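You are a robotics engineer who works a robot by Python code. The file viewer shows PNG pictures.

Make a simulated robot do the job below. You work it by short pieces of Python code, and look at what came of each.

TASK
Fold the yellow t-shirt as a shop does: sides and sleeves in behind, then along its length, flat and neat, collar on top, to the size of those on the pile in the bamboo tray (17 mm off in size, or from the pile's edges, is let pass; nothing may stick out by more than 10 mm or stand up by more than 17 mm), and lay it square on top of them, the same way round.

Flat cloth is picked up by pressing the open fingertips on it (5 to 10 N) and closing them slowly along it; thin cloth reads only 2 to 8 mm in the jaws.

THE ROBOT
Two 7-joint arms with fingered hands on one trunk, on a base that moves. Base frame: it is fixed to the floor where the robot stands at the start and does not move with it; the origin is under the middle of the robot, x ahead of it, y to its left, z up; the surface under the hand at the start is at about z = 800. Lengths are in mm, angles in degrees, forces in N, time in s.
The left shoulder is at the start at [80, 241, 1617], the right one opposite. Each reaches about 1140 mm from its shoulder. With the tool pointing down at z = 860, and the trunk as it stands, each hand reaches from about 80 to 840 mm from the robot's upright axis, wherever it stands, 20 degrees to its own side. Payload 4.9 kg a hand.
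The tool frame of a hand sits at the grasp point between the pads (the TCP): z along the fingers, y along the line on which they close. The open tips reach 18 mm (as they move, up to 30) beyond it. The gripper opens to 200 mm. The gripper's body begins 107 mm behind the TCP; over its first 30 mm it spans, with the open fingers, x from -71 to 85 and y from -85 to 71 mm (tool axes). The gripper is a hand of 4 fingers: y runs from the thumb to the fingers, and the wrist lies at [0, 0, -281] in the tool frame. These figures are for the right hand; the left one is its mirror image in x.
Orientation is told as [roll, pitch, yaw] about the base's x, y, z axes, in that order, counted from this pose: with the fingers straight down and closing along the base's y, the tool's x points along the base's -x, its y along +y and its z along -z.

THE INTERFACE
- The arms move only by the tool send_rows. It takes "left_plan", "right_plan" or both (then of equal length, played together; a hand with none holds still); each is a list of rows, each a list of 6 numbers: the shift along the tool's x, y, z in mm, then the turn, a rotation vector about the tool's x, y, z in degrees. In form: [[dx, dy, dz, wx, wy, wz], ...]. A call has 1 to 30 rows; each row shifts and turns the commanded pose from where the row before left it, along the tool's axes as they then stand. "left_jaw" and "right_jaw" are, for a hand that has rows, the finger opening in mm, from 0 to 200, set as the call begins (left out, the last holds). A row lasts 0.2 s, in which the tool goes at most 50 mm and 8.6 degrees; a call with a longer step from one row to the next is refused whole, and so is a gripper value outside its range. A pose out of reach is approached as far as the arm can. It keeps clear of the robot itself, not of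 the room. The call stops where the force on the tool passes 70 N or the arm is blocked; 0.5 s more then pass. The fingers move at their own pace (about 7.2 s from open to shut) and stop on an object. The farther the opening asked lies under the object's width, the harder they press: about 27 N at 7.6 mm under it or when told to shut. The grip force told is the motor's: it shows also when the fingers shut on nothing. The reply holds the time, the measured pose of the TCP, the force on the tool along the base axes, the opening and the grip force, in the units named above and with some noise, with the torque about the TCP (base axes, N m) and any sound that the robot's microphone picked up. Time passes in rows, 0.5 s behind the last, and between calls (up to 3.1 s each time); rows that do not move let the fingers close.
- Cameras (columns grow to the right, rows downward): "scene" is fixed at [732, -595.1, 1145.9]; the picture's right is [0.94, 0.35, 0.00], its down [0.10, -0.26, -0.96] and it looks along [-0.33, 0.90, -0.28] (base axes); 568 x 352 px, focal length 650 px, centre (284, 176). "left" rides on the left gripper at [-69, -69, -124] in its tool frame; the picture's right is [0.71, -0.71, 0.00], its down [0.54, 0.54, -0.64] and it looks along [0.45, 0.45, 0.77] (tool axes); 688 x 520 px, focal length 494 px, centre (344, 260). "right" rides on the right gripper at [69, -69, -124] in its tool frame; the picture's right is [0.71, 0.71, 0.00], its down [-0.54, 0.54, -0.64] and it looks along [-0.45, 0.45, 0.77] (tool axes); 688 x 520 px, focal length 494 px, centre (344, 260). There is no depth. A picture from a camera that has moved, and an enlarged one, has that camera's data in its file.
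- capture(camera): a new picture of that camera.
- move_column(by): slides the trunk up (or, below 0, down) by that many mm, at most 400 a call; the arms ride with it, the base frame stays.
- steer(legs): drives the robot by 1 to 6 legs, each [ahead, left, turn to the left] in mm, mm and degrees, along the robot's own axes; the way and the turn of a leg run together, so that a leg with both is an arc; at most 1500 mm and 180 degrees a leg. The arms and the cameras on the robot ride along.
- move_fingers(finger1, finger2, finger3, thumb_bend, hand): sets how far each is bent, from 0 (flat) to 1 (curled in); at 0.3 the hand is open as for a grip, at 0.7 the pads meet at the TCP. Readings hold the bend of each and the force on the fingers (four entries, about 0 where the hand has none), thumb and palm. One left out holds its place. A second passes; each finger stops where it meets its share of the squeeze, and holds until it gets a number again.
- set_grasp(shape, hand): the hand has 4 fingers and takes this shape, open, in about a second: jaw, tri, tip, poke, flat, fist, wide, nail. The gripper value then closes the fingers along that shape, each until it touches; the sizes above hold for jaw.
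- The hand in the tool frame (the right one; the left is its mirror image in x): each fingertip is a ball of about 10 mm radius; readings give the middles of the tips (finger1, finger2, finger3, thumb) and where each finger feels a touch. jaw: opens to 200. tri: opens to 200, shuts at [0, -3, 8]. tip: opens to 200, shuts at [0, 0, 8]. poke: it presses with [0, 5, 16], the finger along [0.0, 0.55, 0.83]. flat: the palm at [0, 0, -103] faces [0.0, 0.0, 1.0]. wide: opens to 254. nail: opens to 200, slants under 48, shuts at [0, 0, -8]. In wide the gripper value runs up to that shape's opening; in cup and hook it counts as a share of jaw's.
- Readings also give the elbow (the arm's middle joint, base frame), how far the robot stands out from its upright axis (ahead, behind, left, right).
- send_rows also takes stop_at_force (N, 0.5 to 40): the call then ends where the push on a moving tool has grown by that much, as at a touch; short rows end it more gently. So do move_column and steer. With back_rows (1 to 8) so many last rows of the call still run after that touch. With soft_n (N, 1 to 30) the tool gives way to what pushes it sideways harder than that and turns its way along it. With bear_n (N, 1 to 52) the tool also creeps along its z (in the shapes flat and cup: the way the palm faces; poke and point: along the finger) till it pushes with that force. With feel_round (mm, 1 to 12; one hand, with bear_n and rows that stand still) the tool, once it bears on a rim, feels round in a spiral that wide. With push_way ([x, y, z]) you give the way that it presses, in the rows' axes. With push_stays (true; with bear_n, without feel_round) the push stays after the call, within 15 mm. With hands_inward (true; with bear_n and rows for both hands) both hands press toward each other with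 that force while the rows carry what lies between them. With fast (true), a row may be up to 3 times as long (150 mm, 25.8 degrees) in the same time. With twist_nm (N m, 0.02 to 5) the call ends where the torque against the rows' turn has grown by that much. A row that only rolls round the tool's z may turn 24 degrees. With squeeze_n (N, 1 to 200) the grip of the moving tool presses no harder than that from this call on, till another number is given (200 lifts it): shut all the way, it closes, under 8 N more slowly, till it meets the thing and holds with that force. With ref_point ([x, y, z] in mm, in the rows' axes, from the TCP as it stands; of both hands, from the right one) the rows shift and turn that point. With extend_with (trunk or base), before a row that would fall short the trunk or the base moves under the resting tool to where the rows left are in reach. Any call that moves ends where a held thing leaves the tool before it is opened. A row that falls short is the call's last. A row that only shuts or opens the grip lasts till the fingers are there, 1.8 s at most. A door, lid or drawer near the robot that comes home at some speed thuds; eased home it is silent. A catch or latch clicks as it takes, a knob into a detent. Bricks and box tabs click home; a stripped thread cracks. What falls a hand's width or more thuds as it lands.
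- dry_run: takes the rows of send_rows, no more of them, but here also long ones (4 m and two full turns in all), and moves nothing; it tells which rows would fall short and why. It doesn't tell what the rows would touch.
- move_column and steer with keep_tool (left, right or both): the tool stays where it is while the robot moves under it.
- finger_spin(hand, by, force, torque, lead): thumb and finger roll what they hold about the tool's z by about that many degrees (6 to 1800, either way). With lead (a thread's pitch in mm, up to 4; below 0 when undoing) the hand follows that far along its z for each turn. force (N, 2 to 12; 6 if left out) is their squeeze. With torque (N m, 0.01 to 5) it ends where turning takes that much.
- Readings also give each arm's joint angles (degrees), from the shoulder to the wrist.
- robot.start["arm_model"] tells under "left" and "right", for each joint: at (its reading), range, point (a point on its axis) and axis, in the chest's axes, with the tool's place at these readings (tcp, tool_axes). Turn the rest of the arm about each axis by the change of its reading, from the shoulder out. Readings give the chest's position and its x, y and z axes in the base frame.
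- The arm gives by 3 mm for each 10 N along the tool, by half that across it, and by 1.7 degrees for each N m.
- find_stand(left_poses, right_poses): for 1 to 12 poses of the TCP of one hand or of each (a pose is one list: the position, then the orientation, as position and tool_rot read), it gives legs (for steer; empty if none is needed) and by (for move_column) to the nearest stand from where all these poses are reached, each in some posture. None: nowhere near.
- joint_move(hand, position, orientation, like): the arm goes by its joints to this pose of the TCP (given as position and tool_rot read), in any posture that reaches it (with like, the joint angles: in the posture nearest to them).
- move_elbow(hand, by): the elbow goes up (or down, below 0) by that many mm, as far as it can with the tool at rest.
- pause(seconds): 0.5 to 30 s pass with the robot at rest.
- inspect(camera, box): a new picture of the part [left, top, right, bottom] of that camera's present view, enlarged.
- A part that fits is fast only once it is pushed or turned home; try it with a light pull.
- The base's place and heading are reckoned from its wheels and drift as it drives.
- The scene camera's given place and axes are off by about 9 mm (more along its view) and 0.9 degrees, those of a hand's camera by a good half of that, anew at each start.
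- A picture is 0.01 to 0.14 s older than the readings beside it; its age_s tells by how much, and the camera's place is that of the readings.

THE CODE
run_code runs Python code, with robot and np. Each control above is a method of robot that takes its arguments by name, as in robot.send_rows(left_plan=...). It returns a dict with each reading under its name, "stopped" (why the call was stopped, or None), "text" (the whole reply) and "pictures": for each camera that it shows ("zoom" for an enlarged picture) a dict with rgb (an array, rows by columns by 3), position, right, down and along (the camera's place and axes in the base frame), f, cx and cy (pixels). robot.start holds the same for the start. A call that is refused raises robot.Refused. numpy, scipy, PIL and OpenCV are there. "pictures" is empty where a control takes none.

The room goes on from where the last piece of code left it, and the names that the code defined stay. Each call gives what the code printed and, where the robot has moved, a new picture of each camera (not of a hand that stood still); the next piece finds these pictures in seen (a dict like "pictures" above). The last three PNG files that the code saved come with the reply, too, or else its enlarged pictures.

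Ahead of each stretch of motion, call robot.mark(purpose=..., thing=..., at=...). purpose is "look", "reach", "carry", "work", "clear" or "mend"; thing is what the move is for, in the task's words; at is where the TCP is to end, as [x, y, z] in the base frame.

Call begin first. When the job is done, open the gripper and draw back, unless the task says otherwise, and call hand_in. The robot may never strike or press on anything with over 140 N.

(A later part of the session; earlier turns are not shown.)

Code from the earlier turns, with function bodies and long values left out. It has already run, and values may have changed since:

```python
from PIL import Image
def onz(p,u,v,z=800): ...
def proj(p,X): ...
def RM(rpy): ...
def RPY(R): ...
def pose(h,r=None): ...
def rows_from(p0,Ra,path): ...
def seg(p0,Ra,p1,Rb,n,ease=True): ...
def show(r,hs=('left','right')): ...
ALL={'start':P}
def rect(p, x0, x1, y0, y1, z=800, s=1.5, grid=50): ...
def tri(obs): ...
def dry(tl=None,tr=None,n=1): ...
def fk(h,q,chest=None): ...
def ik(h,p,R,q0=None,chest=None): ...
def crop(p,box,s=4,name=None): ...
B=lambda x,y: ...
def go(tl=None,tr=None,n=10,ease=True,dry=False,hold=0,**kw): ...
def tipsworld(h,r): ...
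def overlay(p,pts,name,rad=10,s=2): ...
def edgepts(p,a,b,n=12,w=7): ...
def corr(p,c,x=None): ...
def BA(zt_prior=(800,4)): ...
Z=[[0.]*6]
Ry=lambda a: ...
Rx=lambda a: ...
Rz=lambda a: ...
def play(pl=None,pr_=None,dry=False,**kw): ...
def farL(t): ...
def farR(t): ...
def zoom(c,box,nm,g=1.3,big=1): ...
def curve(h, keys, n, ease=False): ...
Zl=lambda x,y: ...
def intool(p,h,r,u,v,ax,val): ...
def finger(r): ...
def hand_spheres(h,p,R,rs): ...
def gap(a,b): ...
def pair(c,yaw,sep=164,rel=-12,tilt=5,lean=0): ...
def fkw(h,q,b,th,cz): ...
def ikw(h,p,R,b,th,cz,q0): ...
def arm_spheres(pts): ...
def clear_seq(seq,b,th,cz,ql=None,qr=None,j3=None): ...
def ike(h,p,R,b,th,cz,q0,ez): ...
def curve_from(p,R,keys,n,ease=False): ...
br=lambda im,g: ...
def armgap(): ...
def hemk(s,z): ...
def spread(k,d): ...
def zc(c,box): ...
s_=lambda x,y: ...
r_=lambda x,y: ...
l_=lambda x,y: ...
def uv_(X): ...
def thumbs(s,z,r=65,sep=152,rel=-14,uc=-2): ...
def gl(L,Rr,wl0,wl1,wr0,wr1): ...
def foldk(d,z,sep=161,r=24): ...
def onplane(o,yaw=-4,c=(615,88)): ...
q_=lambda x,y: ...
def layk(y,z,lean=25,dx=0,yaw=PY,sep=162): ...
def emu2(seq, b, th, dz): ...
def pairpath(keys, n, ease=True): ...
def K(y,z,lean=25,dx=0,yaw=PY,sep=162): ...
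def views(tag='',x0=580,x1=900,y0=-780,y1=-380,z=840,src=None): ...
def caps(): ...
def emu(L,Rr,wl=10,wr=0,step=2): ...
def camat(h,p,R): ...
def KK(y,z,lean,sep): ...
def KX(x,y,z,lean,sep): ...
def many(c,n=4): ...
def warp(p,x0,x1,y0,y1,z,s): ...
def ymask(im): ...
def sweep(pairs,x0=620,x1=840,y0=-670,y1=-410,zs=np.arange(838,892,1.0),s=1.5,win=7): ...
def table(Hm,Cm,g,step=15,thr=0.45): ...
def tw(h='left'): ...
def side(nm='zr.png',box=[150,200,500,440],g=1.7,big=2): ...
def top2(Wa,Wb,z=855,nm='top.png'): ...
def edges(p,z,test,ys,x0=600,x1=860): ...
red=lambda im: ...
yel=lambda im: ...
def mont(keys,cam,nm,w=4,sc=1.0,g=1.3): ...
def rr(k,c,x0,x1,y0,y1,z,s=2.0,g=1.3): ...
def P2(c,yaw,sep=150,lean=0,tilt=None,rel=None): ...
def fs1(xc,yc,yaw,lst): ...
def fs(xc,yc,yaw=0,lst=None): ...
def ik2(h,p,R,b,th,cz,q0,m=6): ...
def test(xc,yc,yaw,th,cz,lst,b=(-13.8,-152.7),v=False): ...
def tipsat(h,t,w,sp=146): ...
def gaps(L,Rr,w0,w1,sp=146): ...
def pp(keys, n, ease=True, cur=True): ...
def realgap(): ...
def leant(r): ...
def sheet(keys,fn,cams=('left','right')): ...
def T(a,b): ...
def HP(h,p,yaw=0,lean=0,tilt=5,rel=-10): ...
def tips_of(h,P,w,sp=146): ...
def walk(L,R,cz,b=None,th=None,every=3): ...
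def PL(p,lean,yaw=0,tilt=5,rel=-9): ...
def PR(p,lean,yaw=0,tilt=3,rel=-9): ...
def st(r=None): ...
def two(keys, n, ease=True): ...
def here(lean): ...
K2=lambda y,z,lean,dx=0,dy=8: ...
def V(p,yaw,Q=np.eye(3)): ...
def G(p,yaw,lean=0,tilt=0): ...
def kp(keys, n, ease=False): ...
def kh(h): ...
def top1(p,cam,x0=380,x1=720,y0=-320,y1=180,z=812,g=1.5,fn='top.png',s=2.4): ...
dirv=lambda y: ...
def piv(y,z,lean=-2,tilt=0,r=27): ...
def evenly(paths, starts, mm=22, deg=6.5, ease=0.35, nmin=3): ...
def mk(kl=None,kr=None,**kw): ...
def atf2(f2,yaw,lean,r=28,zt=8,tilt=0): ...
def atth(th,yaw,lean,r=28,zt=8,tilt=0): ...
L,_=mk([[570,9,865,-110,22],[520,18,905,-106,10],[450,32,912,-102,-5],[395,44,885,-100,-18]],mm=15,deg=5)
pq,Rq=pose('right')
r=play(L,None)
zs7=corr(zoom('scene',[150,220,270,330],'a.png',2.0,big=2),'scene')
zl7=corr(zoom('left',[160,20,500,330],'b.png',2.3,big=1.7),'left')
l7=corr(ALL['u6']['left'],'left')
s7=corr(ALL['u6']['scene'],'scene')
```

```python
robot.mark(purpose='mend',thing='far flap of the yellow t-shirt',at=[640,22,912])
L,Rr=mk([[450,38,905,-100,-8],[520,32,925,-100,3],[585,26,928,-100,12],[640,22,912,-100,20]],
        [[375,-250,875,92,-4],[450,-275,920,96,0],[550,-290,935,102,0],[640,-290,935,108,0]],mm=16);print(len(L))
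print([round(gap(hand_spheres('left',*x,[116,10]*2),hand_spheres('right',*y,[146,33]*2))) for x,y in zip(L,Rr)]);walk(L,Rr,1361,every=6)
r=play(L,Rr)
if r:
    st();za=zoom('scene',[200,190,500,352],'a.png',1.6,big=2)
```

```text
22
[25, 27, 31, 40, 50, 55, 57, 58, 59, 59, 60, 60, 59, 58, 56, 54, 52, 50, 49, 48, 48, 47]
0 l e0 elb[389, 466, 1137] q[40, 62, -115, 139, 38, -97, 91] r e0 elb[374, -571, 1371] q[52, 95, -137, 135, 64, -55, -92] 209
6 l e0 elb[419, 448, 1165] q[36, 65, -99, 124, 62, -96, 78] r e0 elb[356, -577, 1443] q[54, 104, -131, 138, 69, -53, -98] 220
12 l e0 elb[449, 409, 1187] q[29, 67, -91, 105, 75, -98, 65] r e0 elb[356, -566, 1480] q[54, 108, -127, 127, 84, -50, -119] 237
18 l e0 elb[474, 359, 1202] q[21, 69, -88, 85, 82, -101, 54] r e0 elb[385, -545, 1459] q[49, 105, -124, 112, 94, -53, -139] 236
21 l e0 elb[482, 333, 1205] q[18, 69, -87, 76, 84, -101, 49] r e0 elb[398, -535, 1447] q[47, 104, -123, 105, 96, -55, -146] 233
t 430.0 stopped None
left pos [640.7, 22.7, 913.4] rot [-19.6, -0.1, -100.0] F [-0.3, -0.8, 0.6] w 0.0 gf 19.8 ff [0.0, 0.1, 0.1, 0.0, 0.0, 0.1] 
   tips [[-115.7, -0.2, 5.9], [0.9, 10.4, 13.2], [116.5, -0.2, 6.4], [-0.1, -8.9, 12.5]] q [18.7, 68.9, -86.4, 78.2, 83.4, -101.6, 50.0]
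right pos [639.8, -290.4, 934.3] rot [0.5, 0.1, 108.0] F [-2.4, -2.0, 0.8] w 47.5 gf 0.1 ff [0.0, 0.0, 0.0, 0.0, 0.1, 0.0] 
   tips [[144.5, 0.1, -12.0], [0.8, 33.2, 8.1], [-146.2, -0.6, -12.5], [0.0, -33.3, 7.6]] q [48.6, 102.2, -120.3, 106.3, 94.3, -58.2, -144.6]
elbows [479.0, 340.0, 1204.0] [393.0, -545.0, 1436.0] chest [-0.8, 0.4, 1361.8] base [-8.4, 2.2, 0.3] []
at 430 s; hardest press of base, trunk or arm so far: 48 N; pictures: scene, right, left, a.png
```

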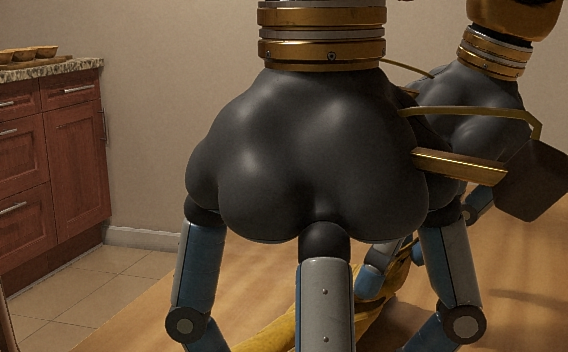

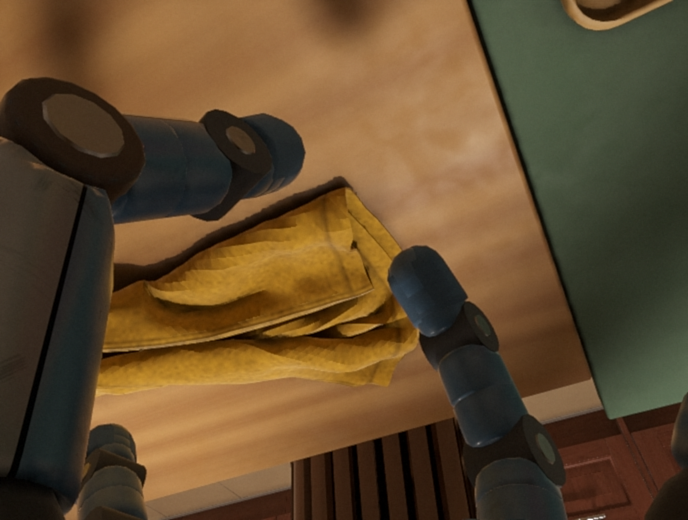

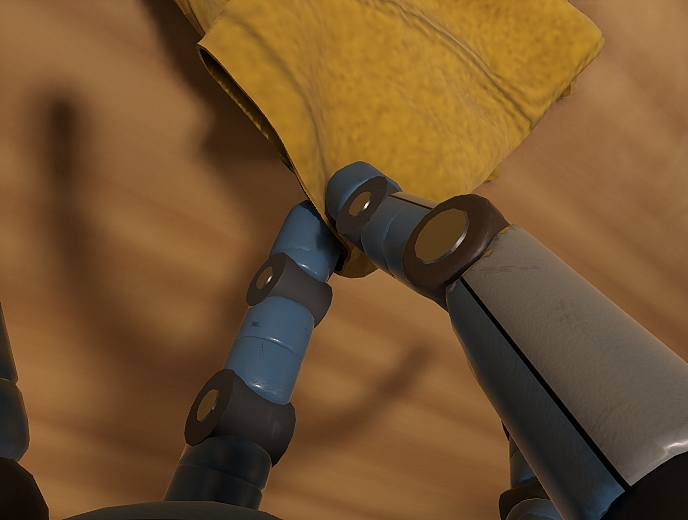

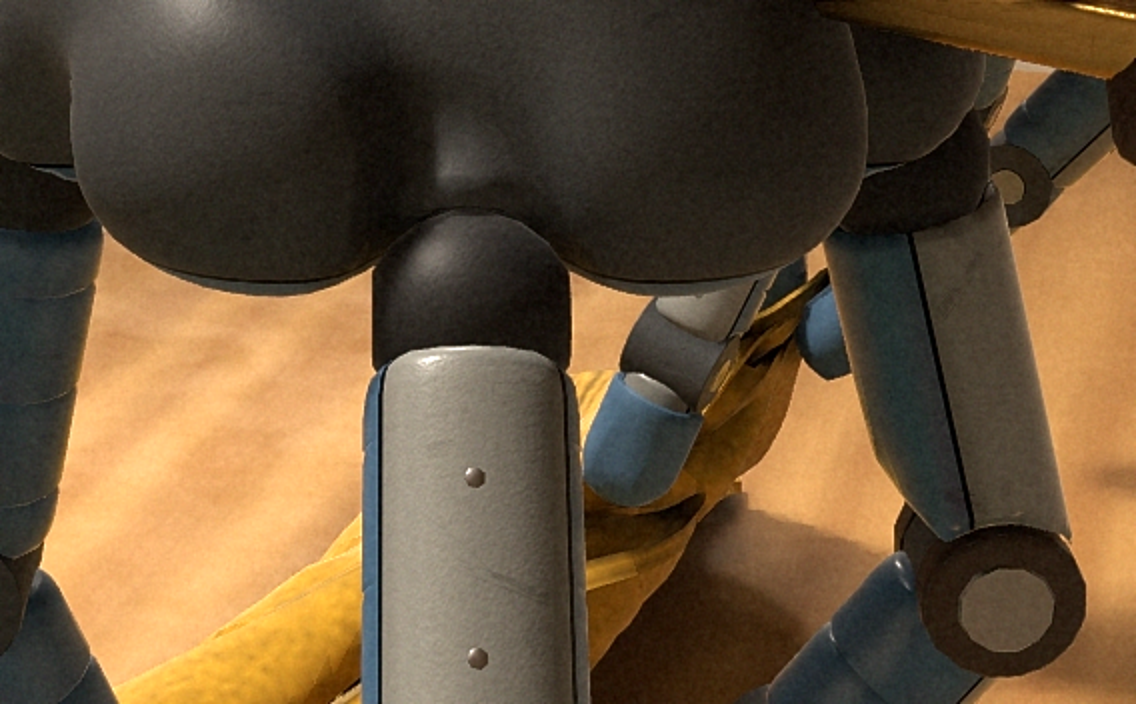

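```python
ALL['u7']=dict(seen)
A=views('',340,720,-340,160,808)
im=Image.open('top.png')
a=im.crop((0,0,1000,760));b=im.crop((1000,0,2000,760));o=Image.new('RGB',(1000,1520));o.paste(a,(0,0));o.paste(b,(0,760));o.save('top.png')
zoom('right',[95,160,435,416],'b.png',1.7,big=1.7);zoom('left',[150,0,620,355],'a.png',1.5,big=1.5)
```

```text
at 430 s; hardest press of base, trunk or arm so far: 48 N; pictures: top.png, b.png, a.png
```

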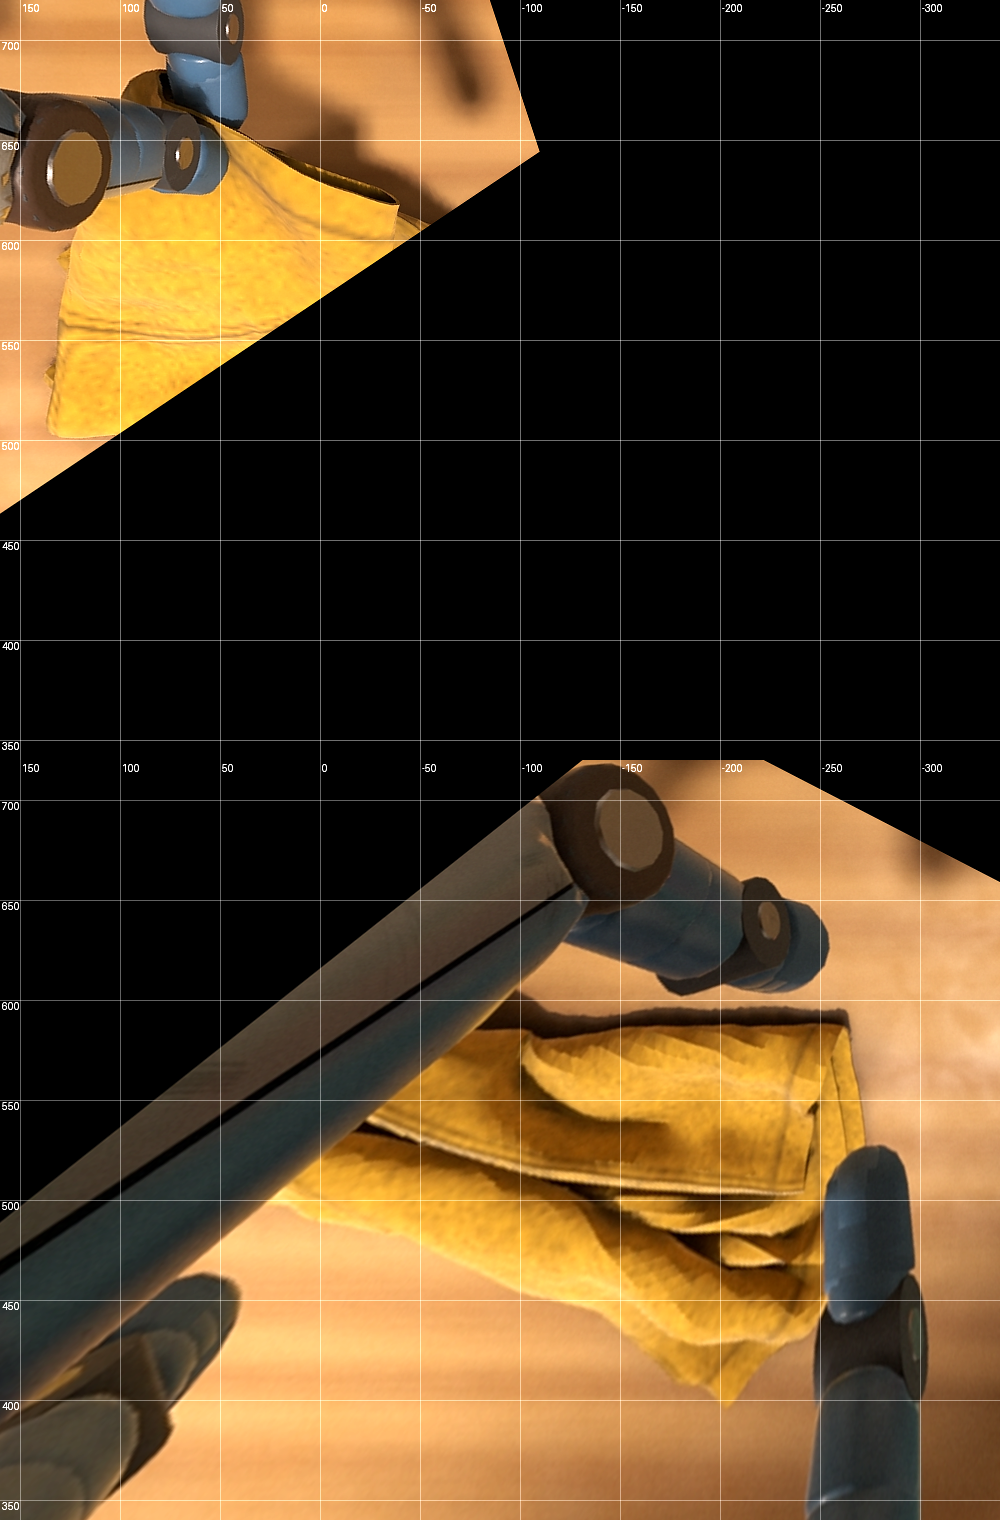

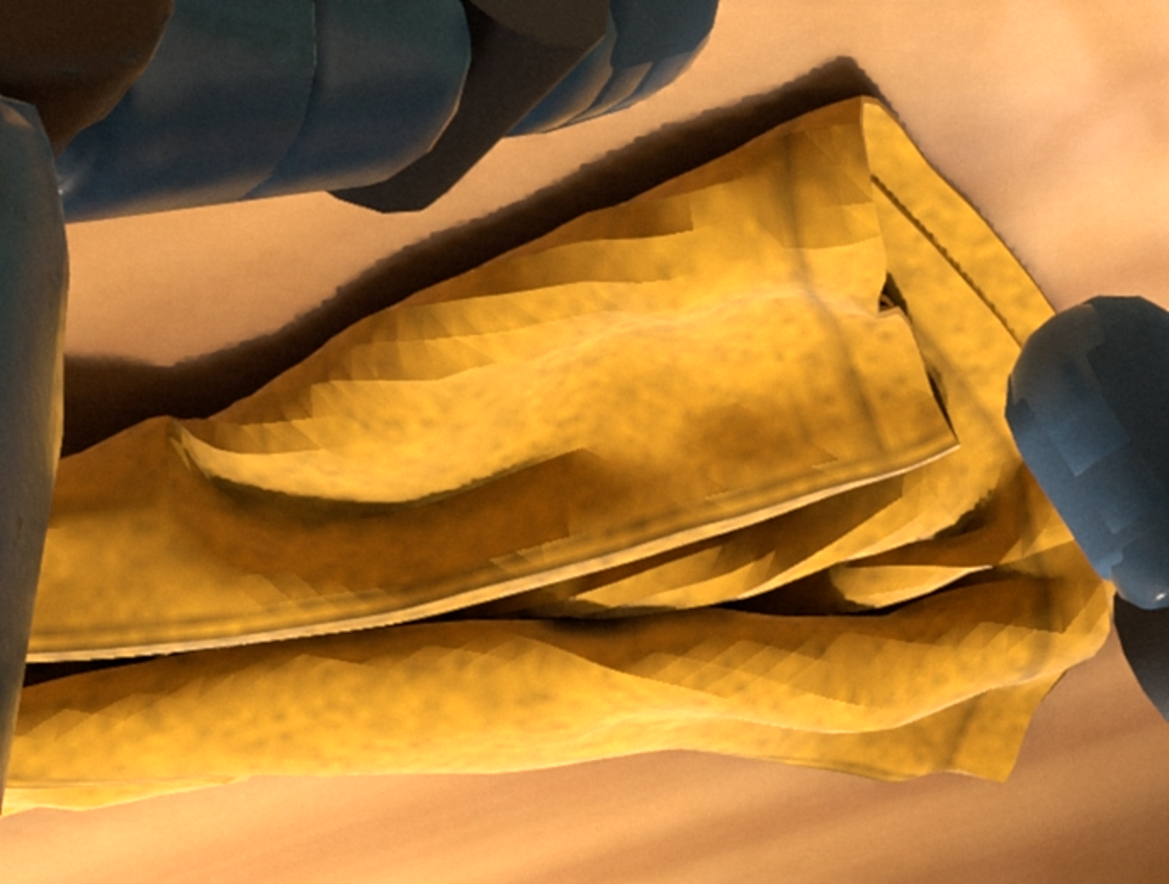

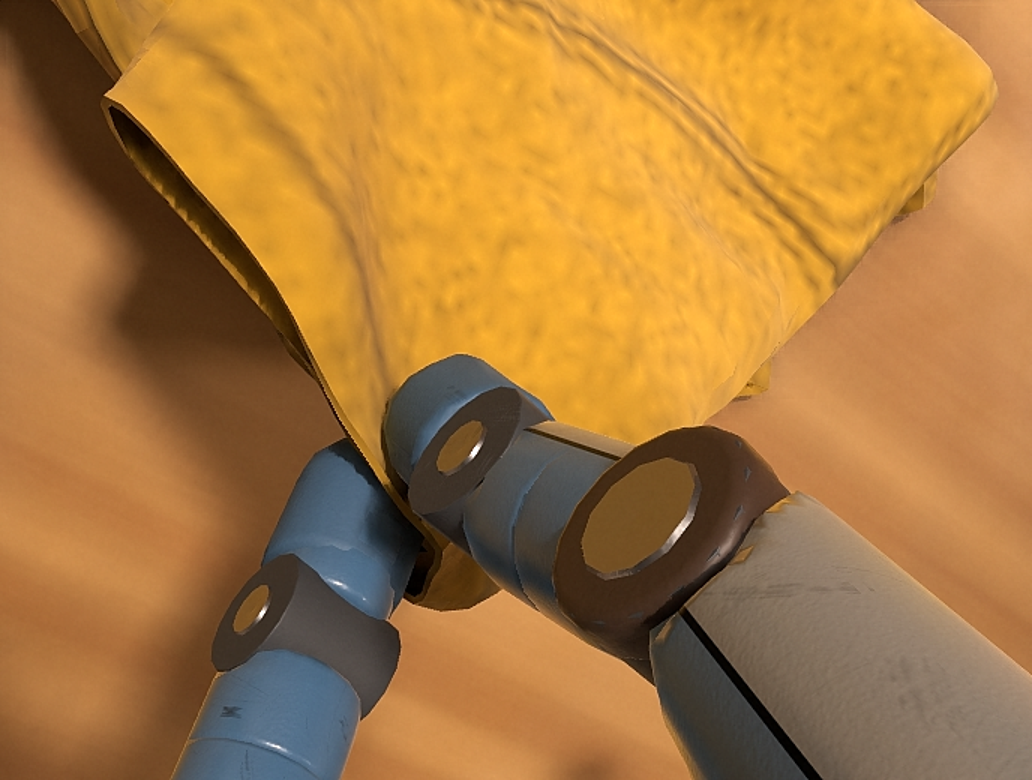

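```python
robot.mark(purpose='mend',thing='hold the far side of the yellow t-shirt down',at=[556,-195,822])
_,Rr=mk(None,[[605,-255,920,62,0],[570,-210,880,15,0],[556,-195,828,0,0]],mm=18,deg=7);print(len(Rr))
pl,Rl=pose('left')
print([round(gap(hand_spheres('left',pl,Rl,[116,10]*2),hand_spheres('right',*y,[146,33]*2))) for y in Rr]);walk([(pl,Rl)]*len(Rr),Rr,1361,every=6)
r=play(None,Rr)
if r:
    r=robot.send_rows(right_plan=Z*6,bear_n=10);show(r,('right',));st();realgap();print(tw('right'))
```

```text
17
[39, 30, 22, 18, 19, 25, 35, 46, 54, 62, 69, 71, 61, 53, 50, 51, 50]
0 l e0 elb[481, 335, 1204] q[18, 69, -86, 76, 84, -101, 49] r e0 elb[395, -542, 1433] q[48, 102, -121, 106, 95, -58, -140] 233
6 l e0 elb[481, 335, 1204] q[18, 69, -86, 76, 84, -101, 49] r e0 elb[403, -533, 1433] q[47, 102, -123, 111, 91, -56, -91] 200
12 l e0 elb[481, 335, 1204] q[18, 69, -86, 76, 84, -101, 49] r e0 elb[423, -517, 1400] q[43, 98, -124, 114, 83, -56, -35] 145
16 l e0 elb[481, 335, 1204] q[18, 69, -86, 76, 84, -101, 49] r e0 elb[432, -508, 1351] q[41, 92, -127, 113, 76, -55, -15] 111
t 434.1 stopped None
left pos [640.2, 22.6, 913.4] rot [-20.0, -0.2, -100.0] F [-0.1, -0.2, 0.4] w 0.0 gf 19.7 ff [0.1, 0.0, 0.0, 0.1, 0.0, 0.1] 
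   tips [[-115.7, -0.2, 5.9], [0.9, 10.4, 13.2], [116.5, -0.2, 6.4], [0.2, -9.5, 10.9]] q [18.5, 69.3, -87.2, 77.5, 84.3, -101.1, 49.7]
right pos [556.5, -194.1, 827.7] rot [0.2, -0.2, 0.3] F [-1.6, 1.2, 0.0] w 47.5 gf 0.1 ff [0.1, 0.0, 0.0, 0.1, 0.1, 0.0] 
   tips [[144.5, 0.1, -12.0], [0.8, 33.2, 8.1], [-146.2, -0.6, -12.5], [0.0, -33.3, 7.6]] q [41.3, 92.2, -127.5, 113.5, 74.9, -54.8, -13.6]
t 435.9 stopped None
right pos [556.6, -194.1, 820.1] rot [0.2, -0.2, -0.2] F [0.2, 0.4, 6.2] w 42.2 gf 1.7 ff [0.0, 0.0, 0.0, 0.0, 0.0, 0.0] 
   tips [[127.2, 0.1, 0.4], [0.7, 24.5, 5.0], [-130.9, 0.1, -0.5], [-0.3, -27.1, 5.8]] q [41.2, 91.3, -127.8, 112.8, 74.2, -54.8, -13.2]
elbows [481.0, 339.0, 1209.0] [432.0, -507.0, 1350.0] chest [-1.6, 1.0, 1364.4] base [-8.4, 2.2, 0.3] []
Larm 209 Rarm 111 hands 47 fk err [7, 6]
[[ 429.4 -193.6  819.3]
 [ 556.  -169.6  815.2]
 [ 687.5 -194.5  821.1]
 [ 556.8 -221.2  814.2]]
at 436 s; hardest press of base, trunk or arm so far: 48 N; pictures: scene, right
```

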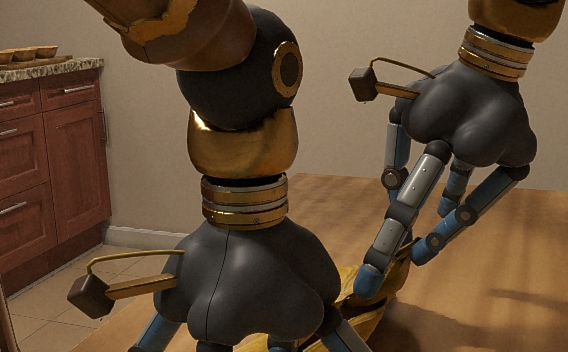

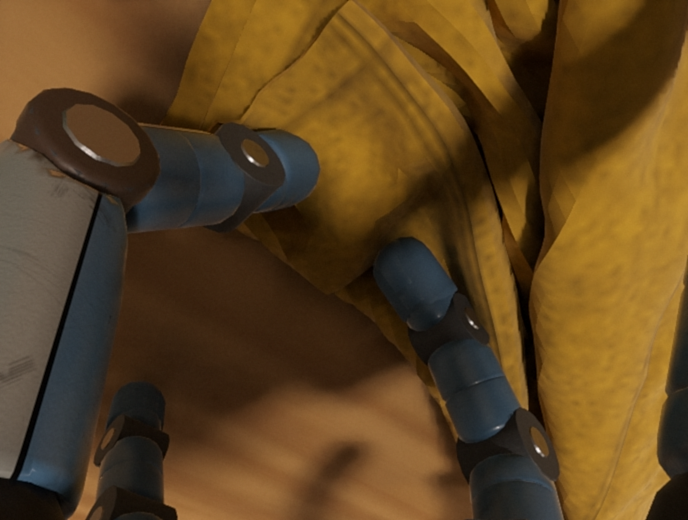

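```python
robot.mark(purpose='mend',thing='free the far sleeve of the yellow t-shirt',at=[700,50,878])
r=robot.send_rows(left_plan=Z*3,left_jaw=0,squeeze_n=2);show(r,('left',))
L,_=mk([[670,35,897,-100,20],[702,52,878,-100,20]],mm=8)
r=play(L,None)
if r:
    st();za=zoom('scene',[300,200,520,352],'a.png',1.7,big=2)
```

```text
t 437.3 stopped None
left pos [640.1, 22.8, 913.5] rot [-20.0, -0.2, -100.0] F [-0.1, -0.1, 0.4] w 0.0 gf 2.0 ff [0.0, 0.0, 0.1, 0.1, 0.1, 0.0] 
   tips [[-122.9, -0.3, 2.5], [0.4, 11.1, 12.8], [122.6, -0.7, 2.1], [0.2, -9.5, 10.9]] q [18.5, 69.3, -87.2, 77.4, 84.3, -101.1, 49.7]
t 440.0 stopped None
left pos [702.5, 52.8, 877.9] rot [-19.8, 0.0, -100.0] F [0.3, -1.0, 1.8] w 0.0 gf 2.3 ff [0.1, 0.0, 0.1, 0.0, 0.0, 0.0] 
   tips [[-136.2, 0.8, -5.6], [0.4, 11.1, 12.8], [135.7, 0.3, -5.8], [-0.6, -7.8, 12.0]] q [14.7, 69.2, -86.5, 62.0, 81.8, -98.9, 37.8]
right pos [556.7, -193.6, 820.8] rot [0.2, -0.2, -0.2] F [-0.2, 0.8, 8.3] w 40.5 gf 0.6 ff [0.1, 0.1, 0.1, 0.1, 0.0, 0.1] 
   tips [[140.7, 0.1, -7.8], [-0.6, 25.7, 7.2], [-144.0, -0.4, -10.4], [-0.6, -27.2, 7.0]] q [41.2, 91.4, -127.7, 112.8, 74.2, -54.8, -13.2]
elbows [486.0, 312.0, 1208.0] [433.0, -507.0, 1350.0] chest [-1.4, 1.1, 1364.4] base [-8.4, 2.2, 0.3] []
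at 440 s; hardest press of base, trunk or arm so far: 48 N; pictures: scene, left, a.png
```

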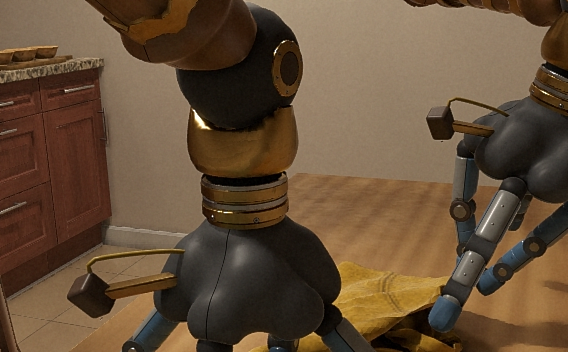

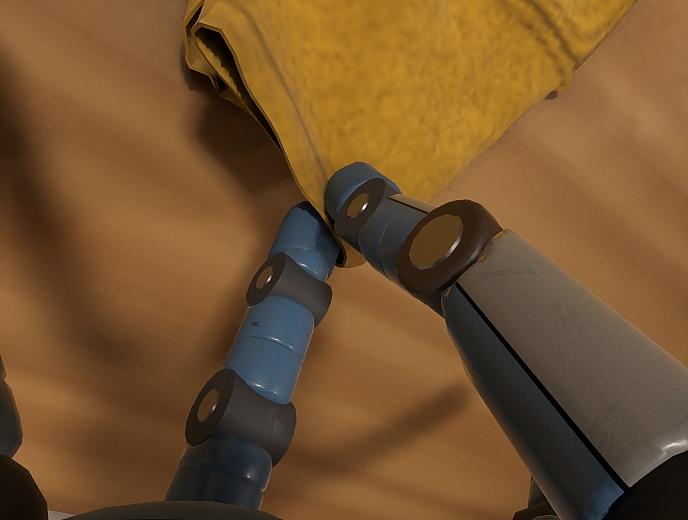

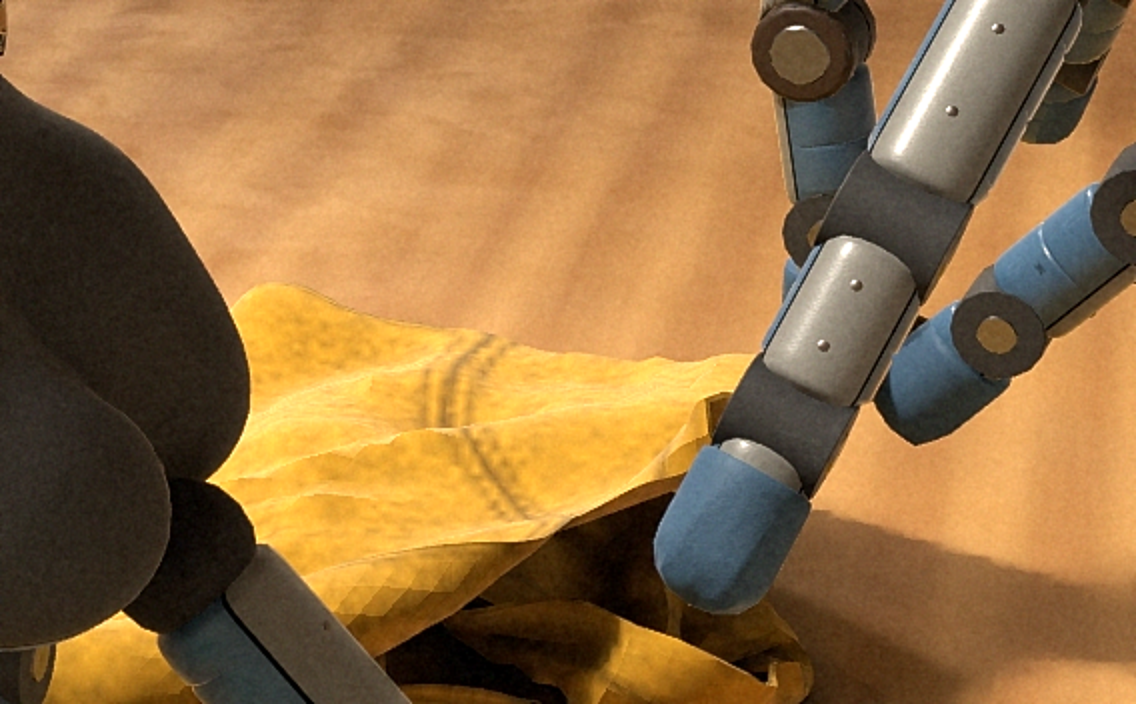

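```python
robot.mark(purpose='work',thing='spread the near side of the yellow t-shirt',at=[385,45,865])
L,_=mk([[650,52,915,-100,14],[560,52,945,-100,3],[470,50,935,-100,-8],[392,46,878,-100,-18]],mm=17);print(len(L))
pq,Rq=pose('right')
print([round(gap(hand_spheres('left',*x,[130,10]*2),hand_spheres('right',pq,Rq,[146,27]*2))) for x in L])
r=play(L,None,left_jaw=0,squeeze_n=15)
if r:
    st();za=zoom('scene',[300,240,520,352],'a.png',1.7,big=2)
    top1(robot.capture(camera='left')['pictures']['left'],'left',x0=320,x1=740,z=806,g=1.6,y0=-220,s=2)
```

```text
21
[95, 89, 79, 69, 59, 50, 44, 40, 38, 42, 45, 53, 64, 74, 86, 98, 105, 106, 104, 104, 105]
t 445.5 stopped None
left pos [391.8, 44.8, 877.8] rot [17.7, 0.0, -99.7] F [1.4, -2.5, -1.1] w 0.0 gf 15.2 ff [0.1, 0.0, 0.1, 0.0, 0.0, 0.0] 
   tips [[-116.7, 0.3, 6.3], [0.6, 10.0, 13.0], [115.9, 0.0, 6.7], [-0.6, -7.8, 12.0]] q [40.8, 61.0, -119.1, 141.0, 32.2, -97.7, 93.4]
right pos [556.6, -193.4, 820.9] rot [0.1, -0.2, -0.2] F [-0.3, -0.3, 7.8] w 40.3 gf 0.7 ff [0.1, 0.1, 0.0, 0.0, 0.0, 0.0] 
   tips [[140.7, 0.1, -7.8], [-0.6, 25.7, 7.2], [-144.0, -0.4, -10.4], [-0.1, -28.6, 7.1]] q [41.1, 91.5, -127.6, 112.8, 74.6, -54.9, -13.4]
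elbows [382.0, 467.0, 1128.0] [433.0, -507.0, 1349.0] chest [-3.2, 1.7, 1362.3] base [-8.4, 2.2, 0.3] []
at 446 s; hardest press of base, trunk or arm so far: 48 N; pictures: scene, left, a.png, top.png
```

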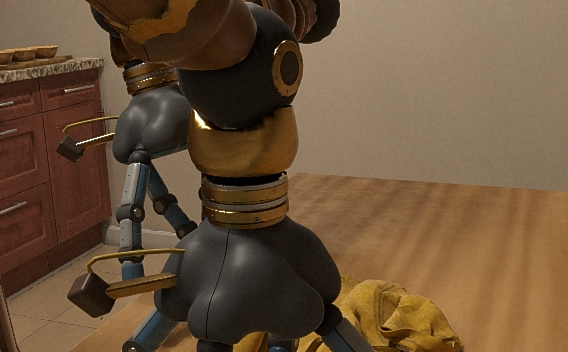

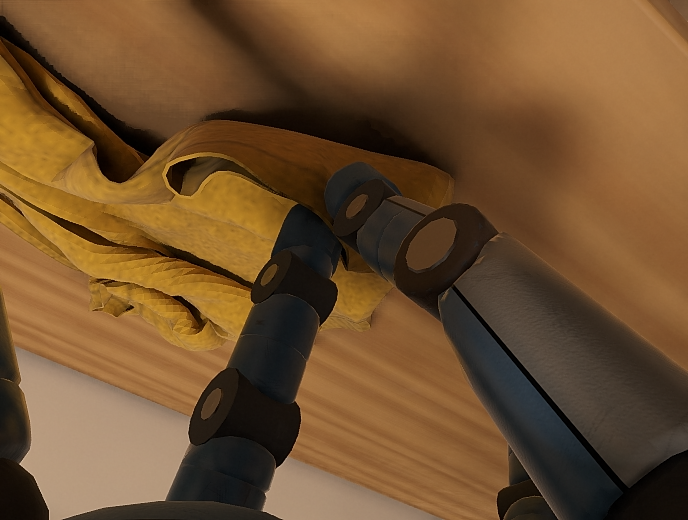

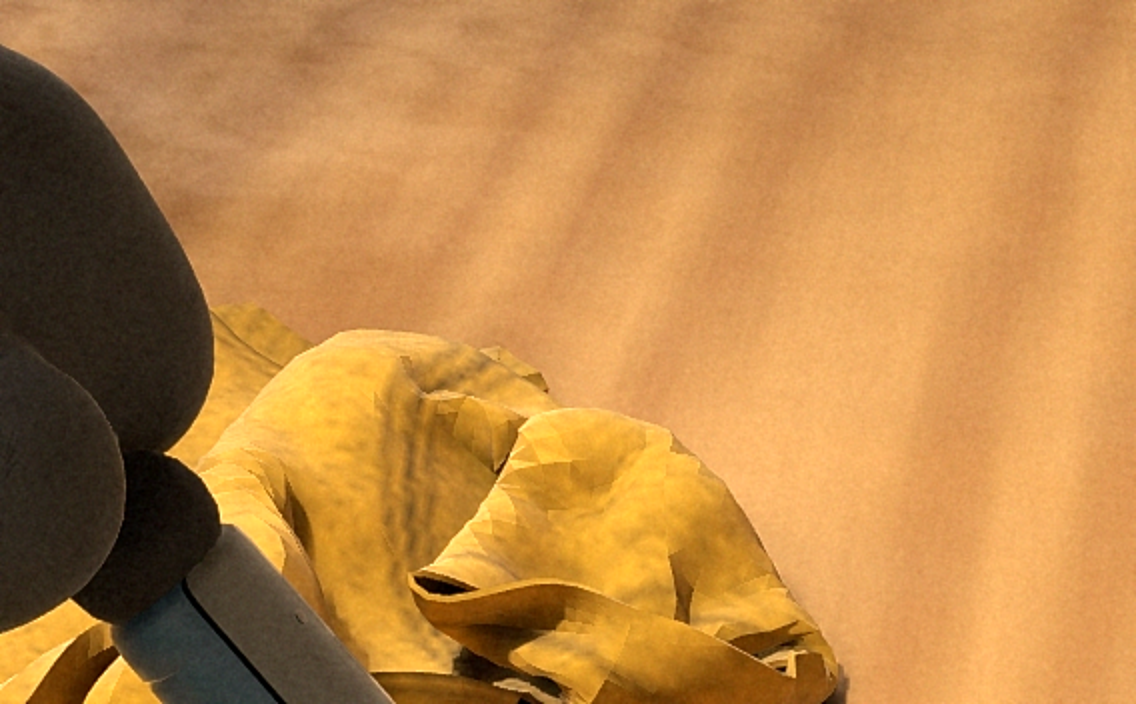

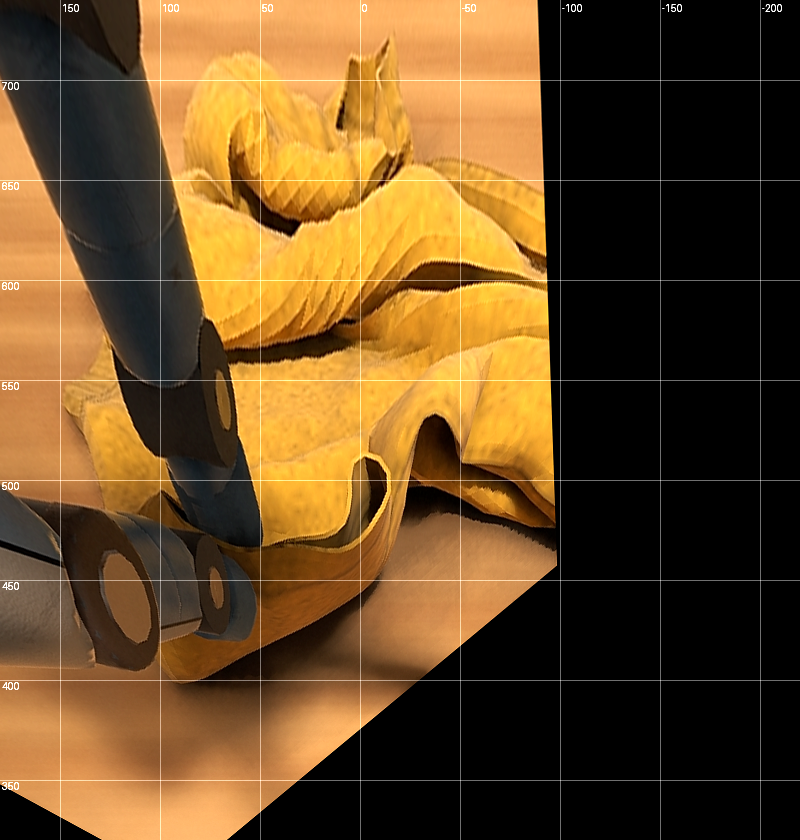

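```python
ALL['u8']=dict(seen)
robot.mark(purpose='reach',thing='far cuff of the yellow t-shirt',at=[645,-25,840])
_,Rr=mk(None,[[560,-190,870,0,0],[610,-120,910,0,-4],[650,-55,910,0,-10]],mm=18,deg=7);print(len(Rr))
pl,Rl=pose('left')
print([round(gap(hand_spheres('left',pl,Rl,[116,10]*2),hand_spheres('right',*y,[146,30]*2))) for y in Rr]);walk([(pl,Rl)]*len(Rr),Rr,1361,every=6)
r=play(None,Rr,right_jaw=36)
if r:
    st();realgap();za=zoom('scene',[340,260,500,352],'a.png',1.7,big=2);zb=zoom('right',[200,100,540,356],'b.png',1.6,big=1.7)
```

```text
13
[110, 107, 105, 102, 97, 93, 90, 90, 91, 96, 101, 99, 94]
0 l e0 elb[382, 467, 1128] q[41, 61, -119, 140, 33, -97, 93] r e0 elb[433, -507, 1356] q[41, 92, -127, 113, 76, -55, -14] 237
6 l e0 elb[382, 467, 1128] q[41, 61, -119, 140, 33, -97, 93] r e0 elb[448, -483, 1390] q[38, 96, -119, 111, 86, -58, -18] 269
12 l e0 elb[382, 467, 1128] q[41, 61, -119, 140, 33, -97, 93] r e0 elb[474, -439, 1356] q[32, 91, -114, 100, 92, -57, -23] 272
t 446.7 stopped stopped in row 3 (right hand): the held thing left the tool; the commanded pose is now the measured one
left pos [392.3, 45.5, 877.4] rot [17.7, 0.0, -99.7] F [1.2, -2.3, -1.4] w 0.0 gf 14.8 ff [0.1, 0.0, 0.0, 0.1, 0.1, 0.0] 
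   tips [[-116.7, 0.3, 6.3], [0.6, 10.0, 13.0], [115.9, 0.0, 6.7], [-0.6, -7.8, 12.0]] q [40.9, 61.0, -119.2, 141.0, 32.2, -97.6, 93.3]
right pos [558.5, -191.5, 859.8] rot [0.2, -0.2, 0.3] F [-3.1, 2.1, 1.8] w 34.6 gf 0.1 ff [0.1, 0.0, 0.0, 0.0, 0.0, 0.0] 
   tips [[142.5, 0.4, -8.3], [-0.5, 23.8, 6.5], [-144.6, -0.3, -12.2], [-0.1, -27.3, 7.7]] q [42.3, 94.6, -124.5, 115.5, 77.8, -56.7, -14.6]
elbows [381.0, 468.0, 1128.0] [428.0, -513.0, 1375.0] chest [-2.9, 1.7, 1362.2] base [-8.4, 2.2, 0.3] []
Larm 288 Rarm 247 hands 108 fk err [4, 5]
at 447 s; hardest press of base, trunk or arm so far: 48 N; pictures: scene, right, a.png, b.png
```

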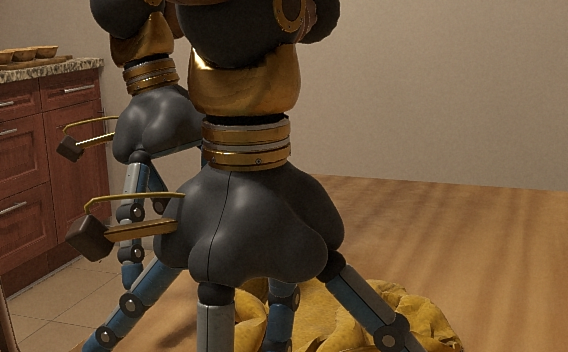

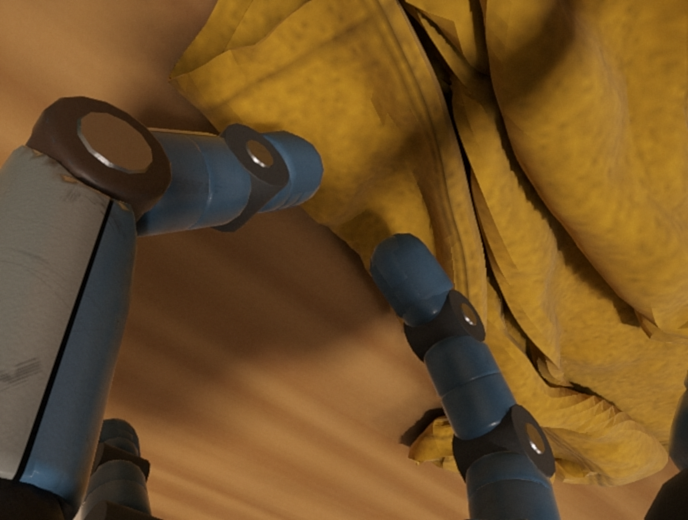

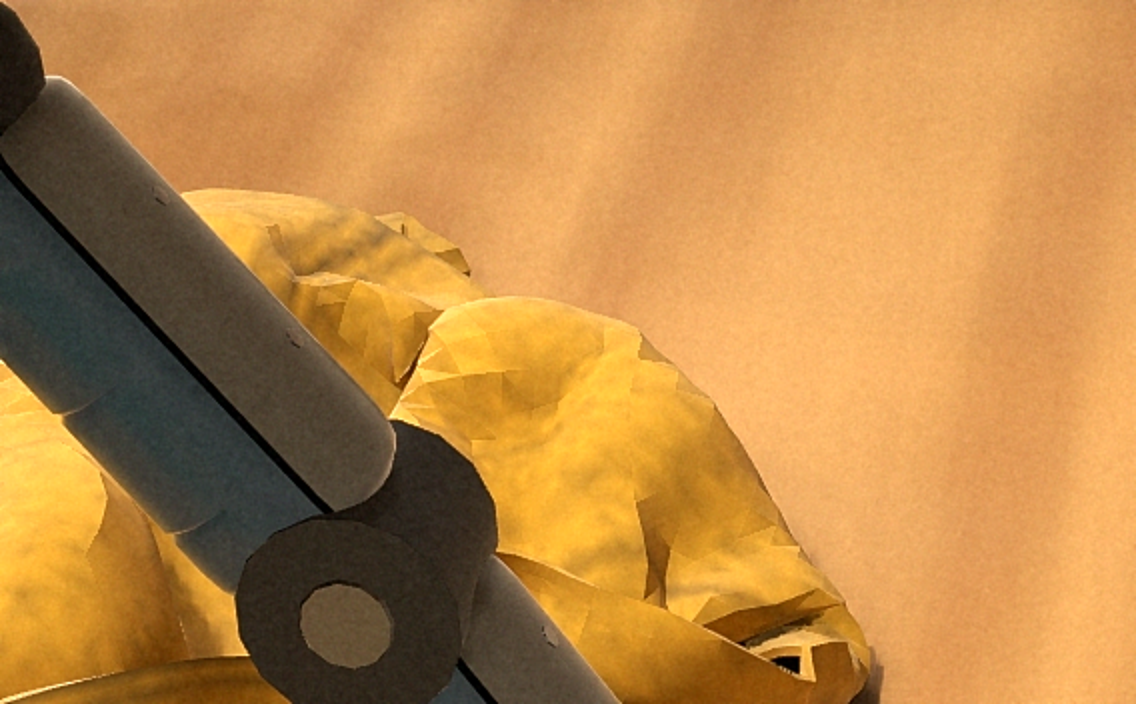

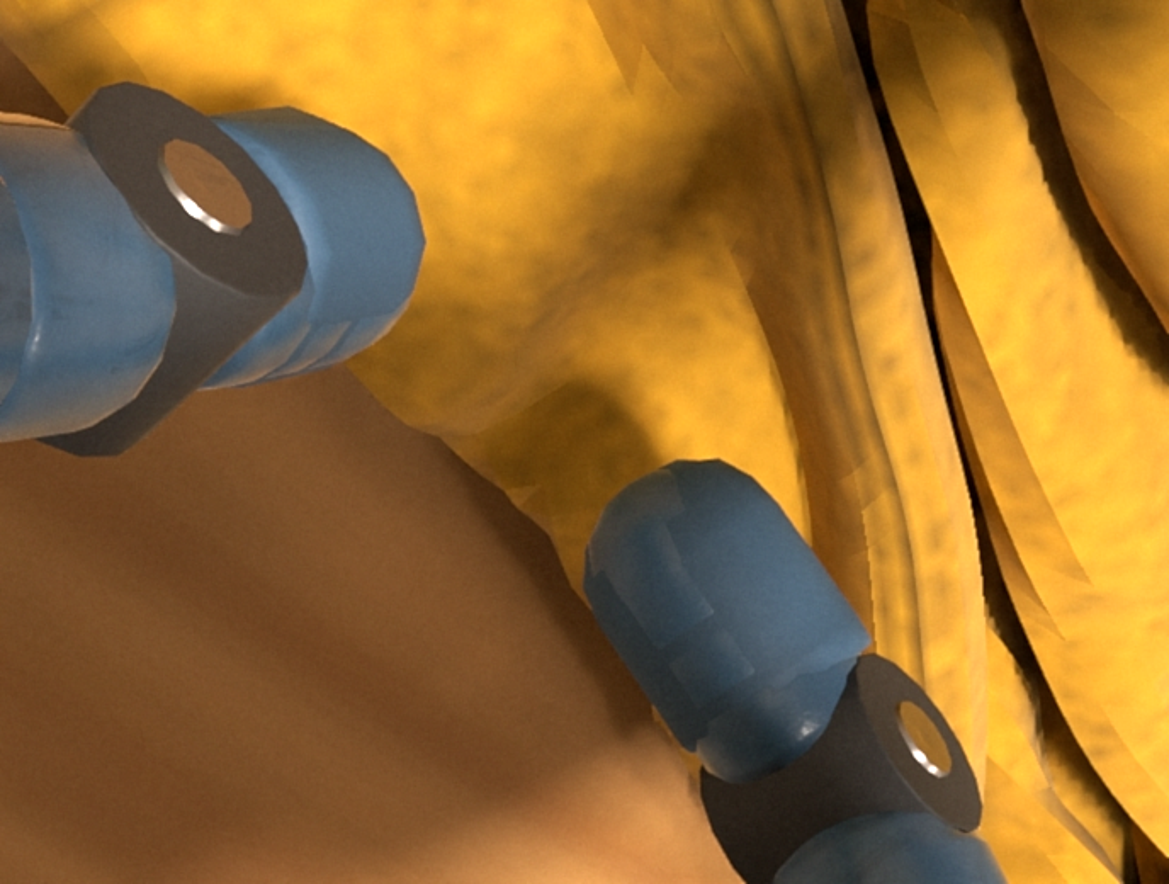

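```python
_,Rr=mk(None,[[605,-125,905,0,-4],[650,-40,905,0,-10]],mm=20,deg=7);print(len(Rr))
r=play(None,Rr,right_jaw=38)
if r:
    st();realgap();zb=zoom('right',[150,40,560,350],'b.png',1.6,big=1.7)
```

```text
10
t 449.8 stopped None
left pos [392.4, 45.8, 877.4] rot [17.7, 0.0, -99.7] F [1.0, -1.7, -0.9] w 0.0 gf 14.3 ff [0.0, 0.1, 0.1, 0.0, 0.0, 0.1] 
   tips [[-116.7, 0.3, 6.3], [0.6, 10.0, 13.0], [115.9, 0.0, 6.7], [-0.6, -7.8, 12.0]] q [40.9, 61.1, -119.1, 141.1, 32.2, -97.6, 93.4]
right pos [649.7, -41.0, 905.4] rot [10.1, -0.1, 0.2] F [-4.0, 0.9, 0.6] w 37.4 gf 0.1 ff [0.0, 0.0, 0.0, 0.0, 0.0, 0.0] 
   tips [[146.2, 0.4, -12.6], [-0.1, 28.3, 7.8], [-145.6, 0.4, -13.3], [0.3, -29.1, 7.9]] q [30.8, 90.5, -113.4, 100.1, 89.9, -57.4, -21.6]
elbows [382.0, 467.0, 1128.0] [477.0, -433.0, 1349.0] chest [-2.3, 2.2, 1361.7] base [-8.4, 2.2, 0.3] []
Larm 275 Rarm 275 hands 84 fk err [4, 6]
at 450 s; hardest press of base, trunk or arm so far: 48 N; pictures: scene, right, b.png
```

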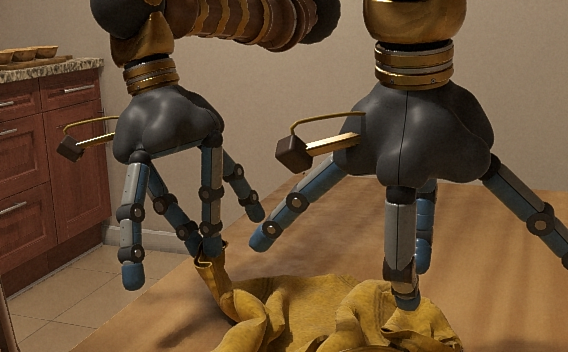

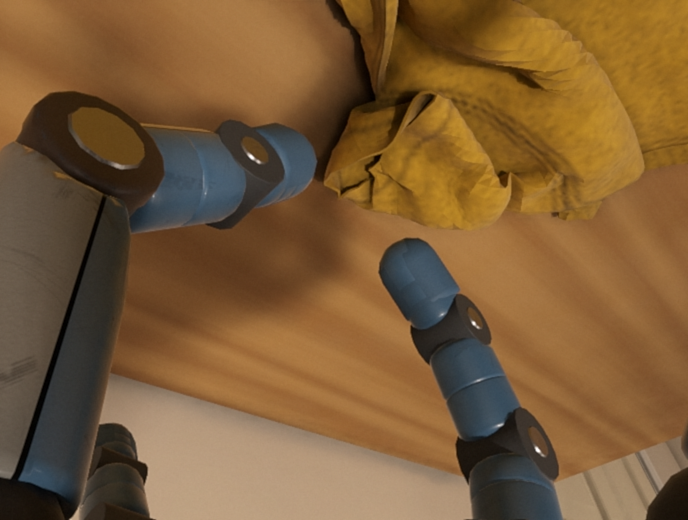

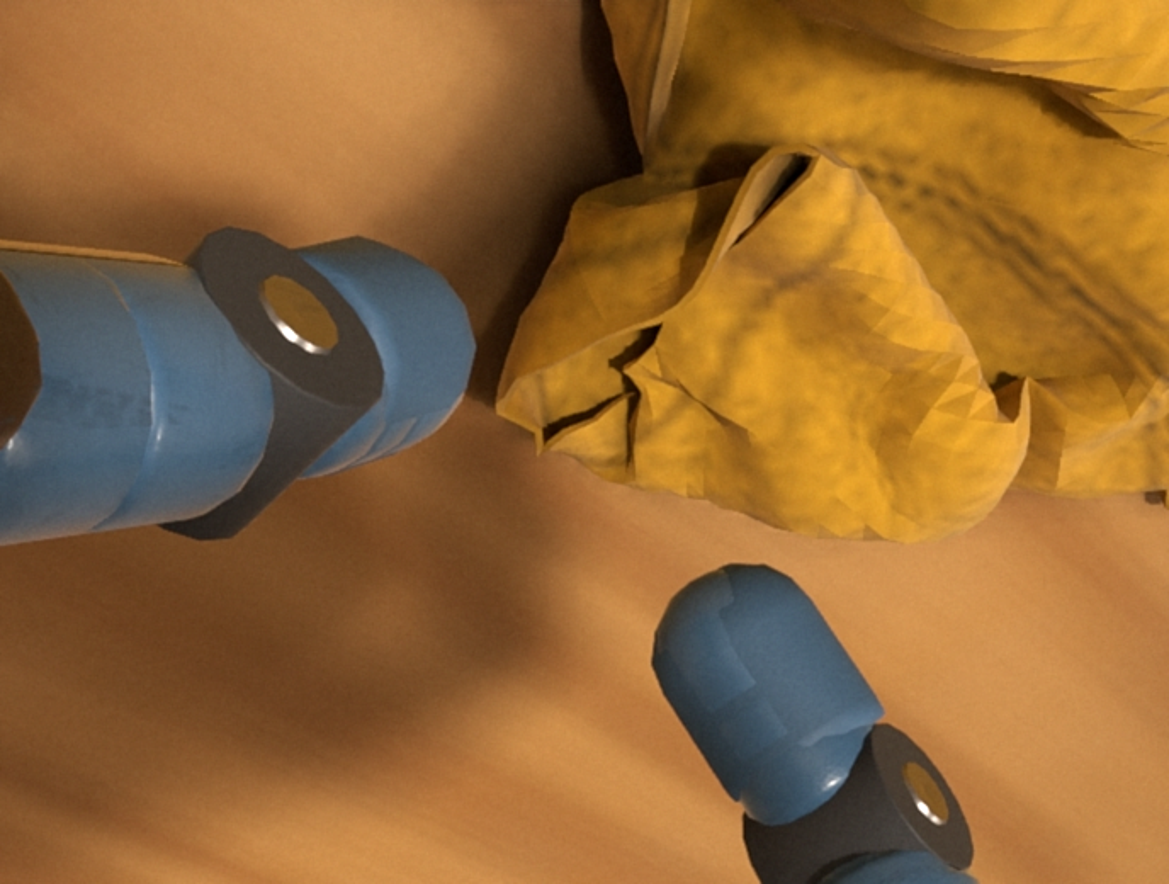

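```python
ALL['u9']=dict(seen)
zb9=corr(zb,'right');za9=corr(zoom('scene',[370,290,480,352],'a.png',1.7,big=2),'scene');s8=corr(ALL['u8']['scene'],'scene');l8=corr(ALL['u8']['left'],'left')
print(zb9['position'])
```

```text
[ 583.06360808 -129.11321918 1014.89209582]
at 450 s; hardest press of base, trunk or arm so far: 48 N; pictures: a.png
```

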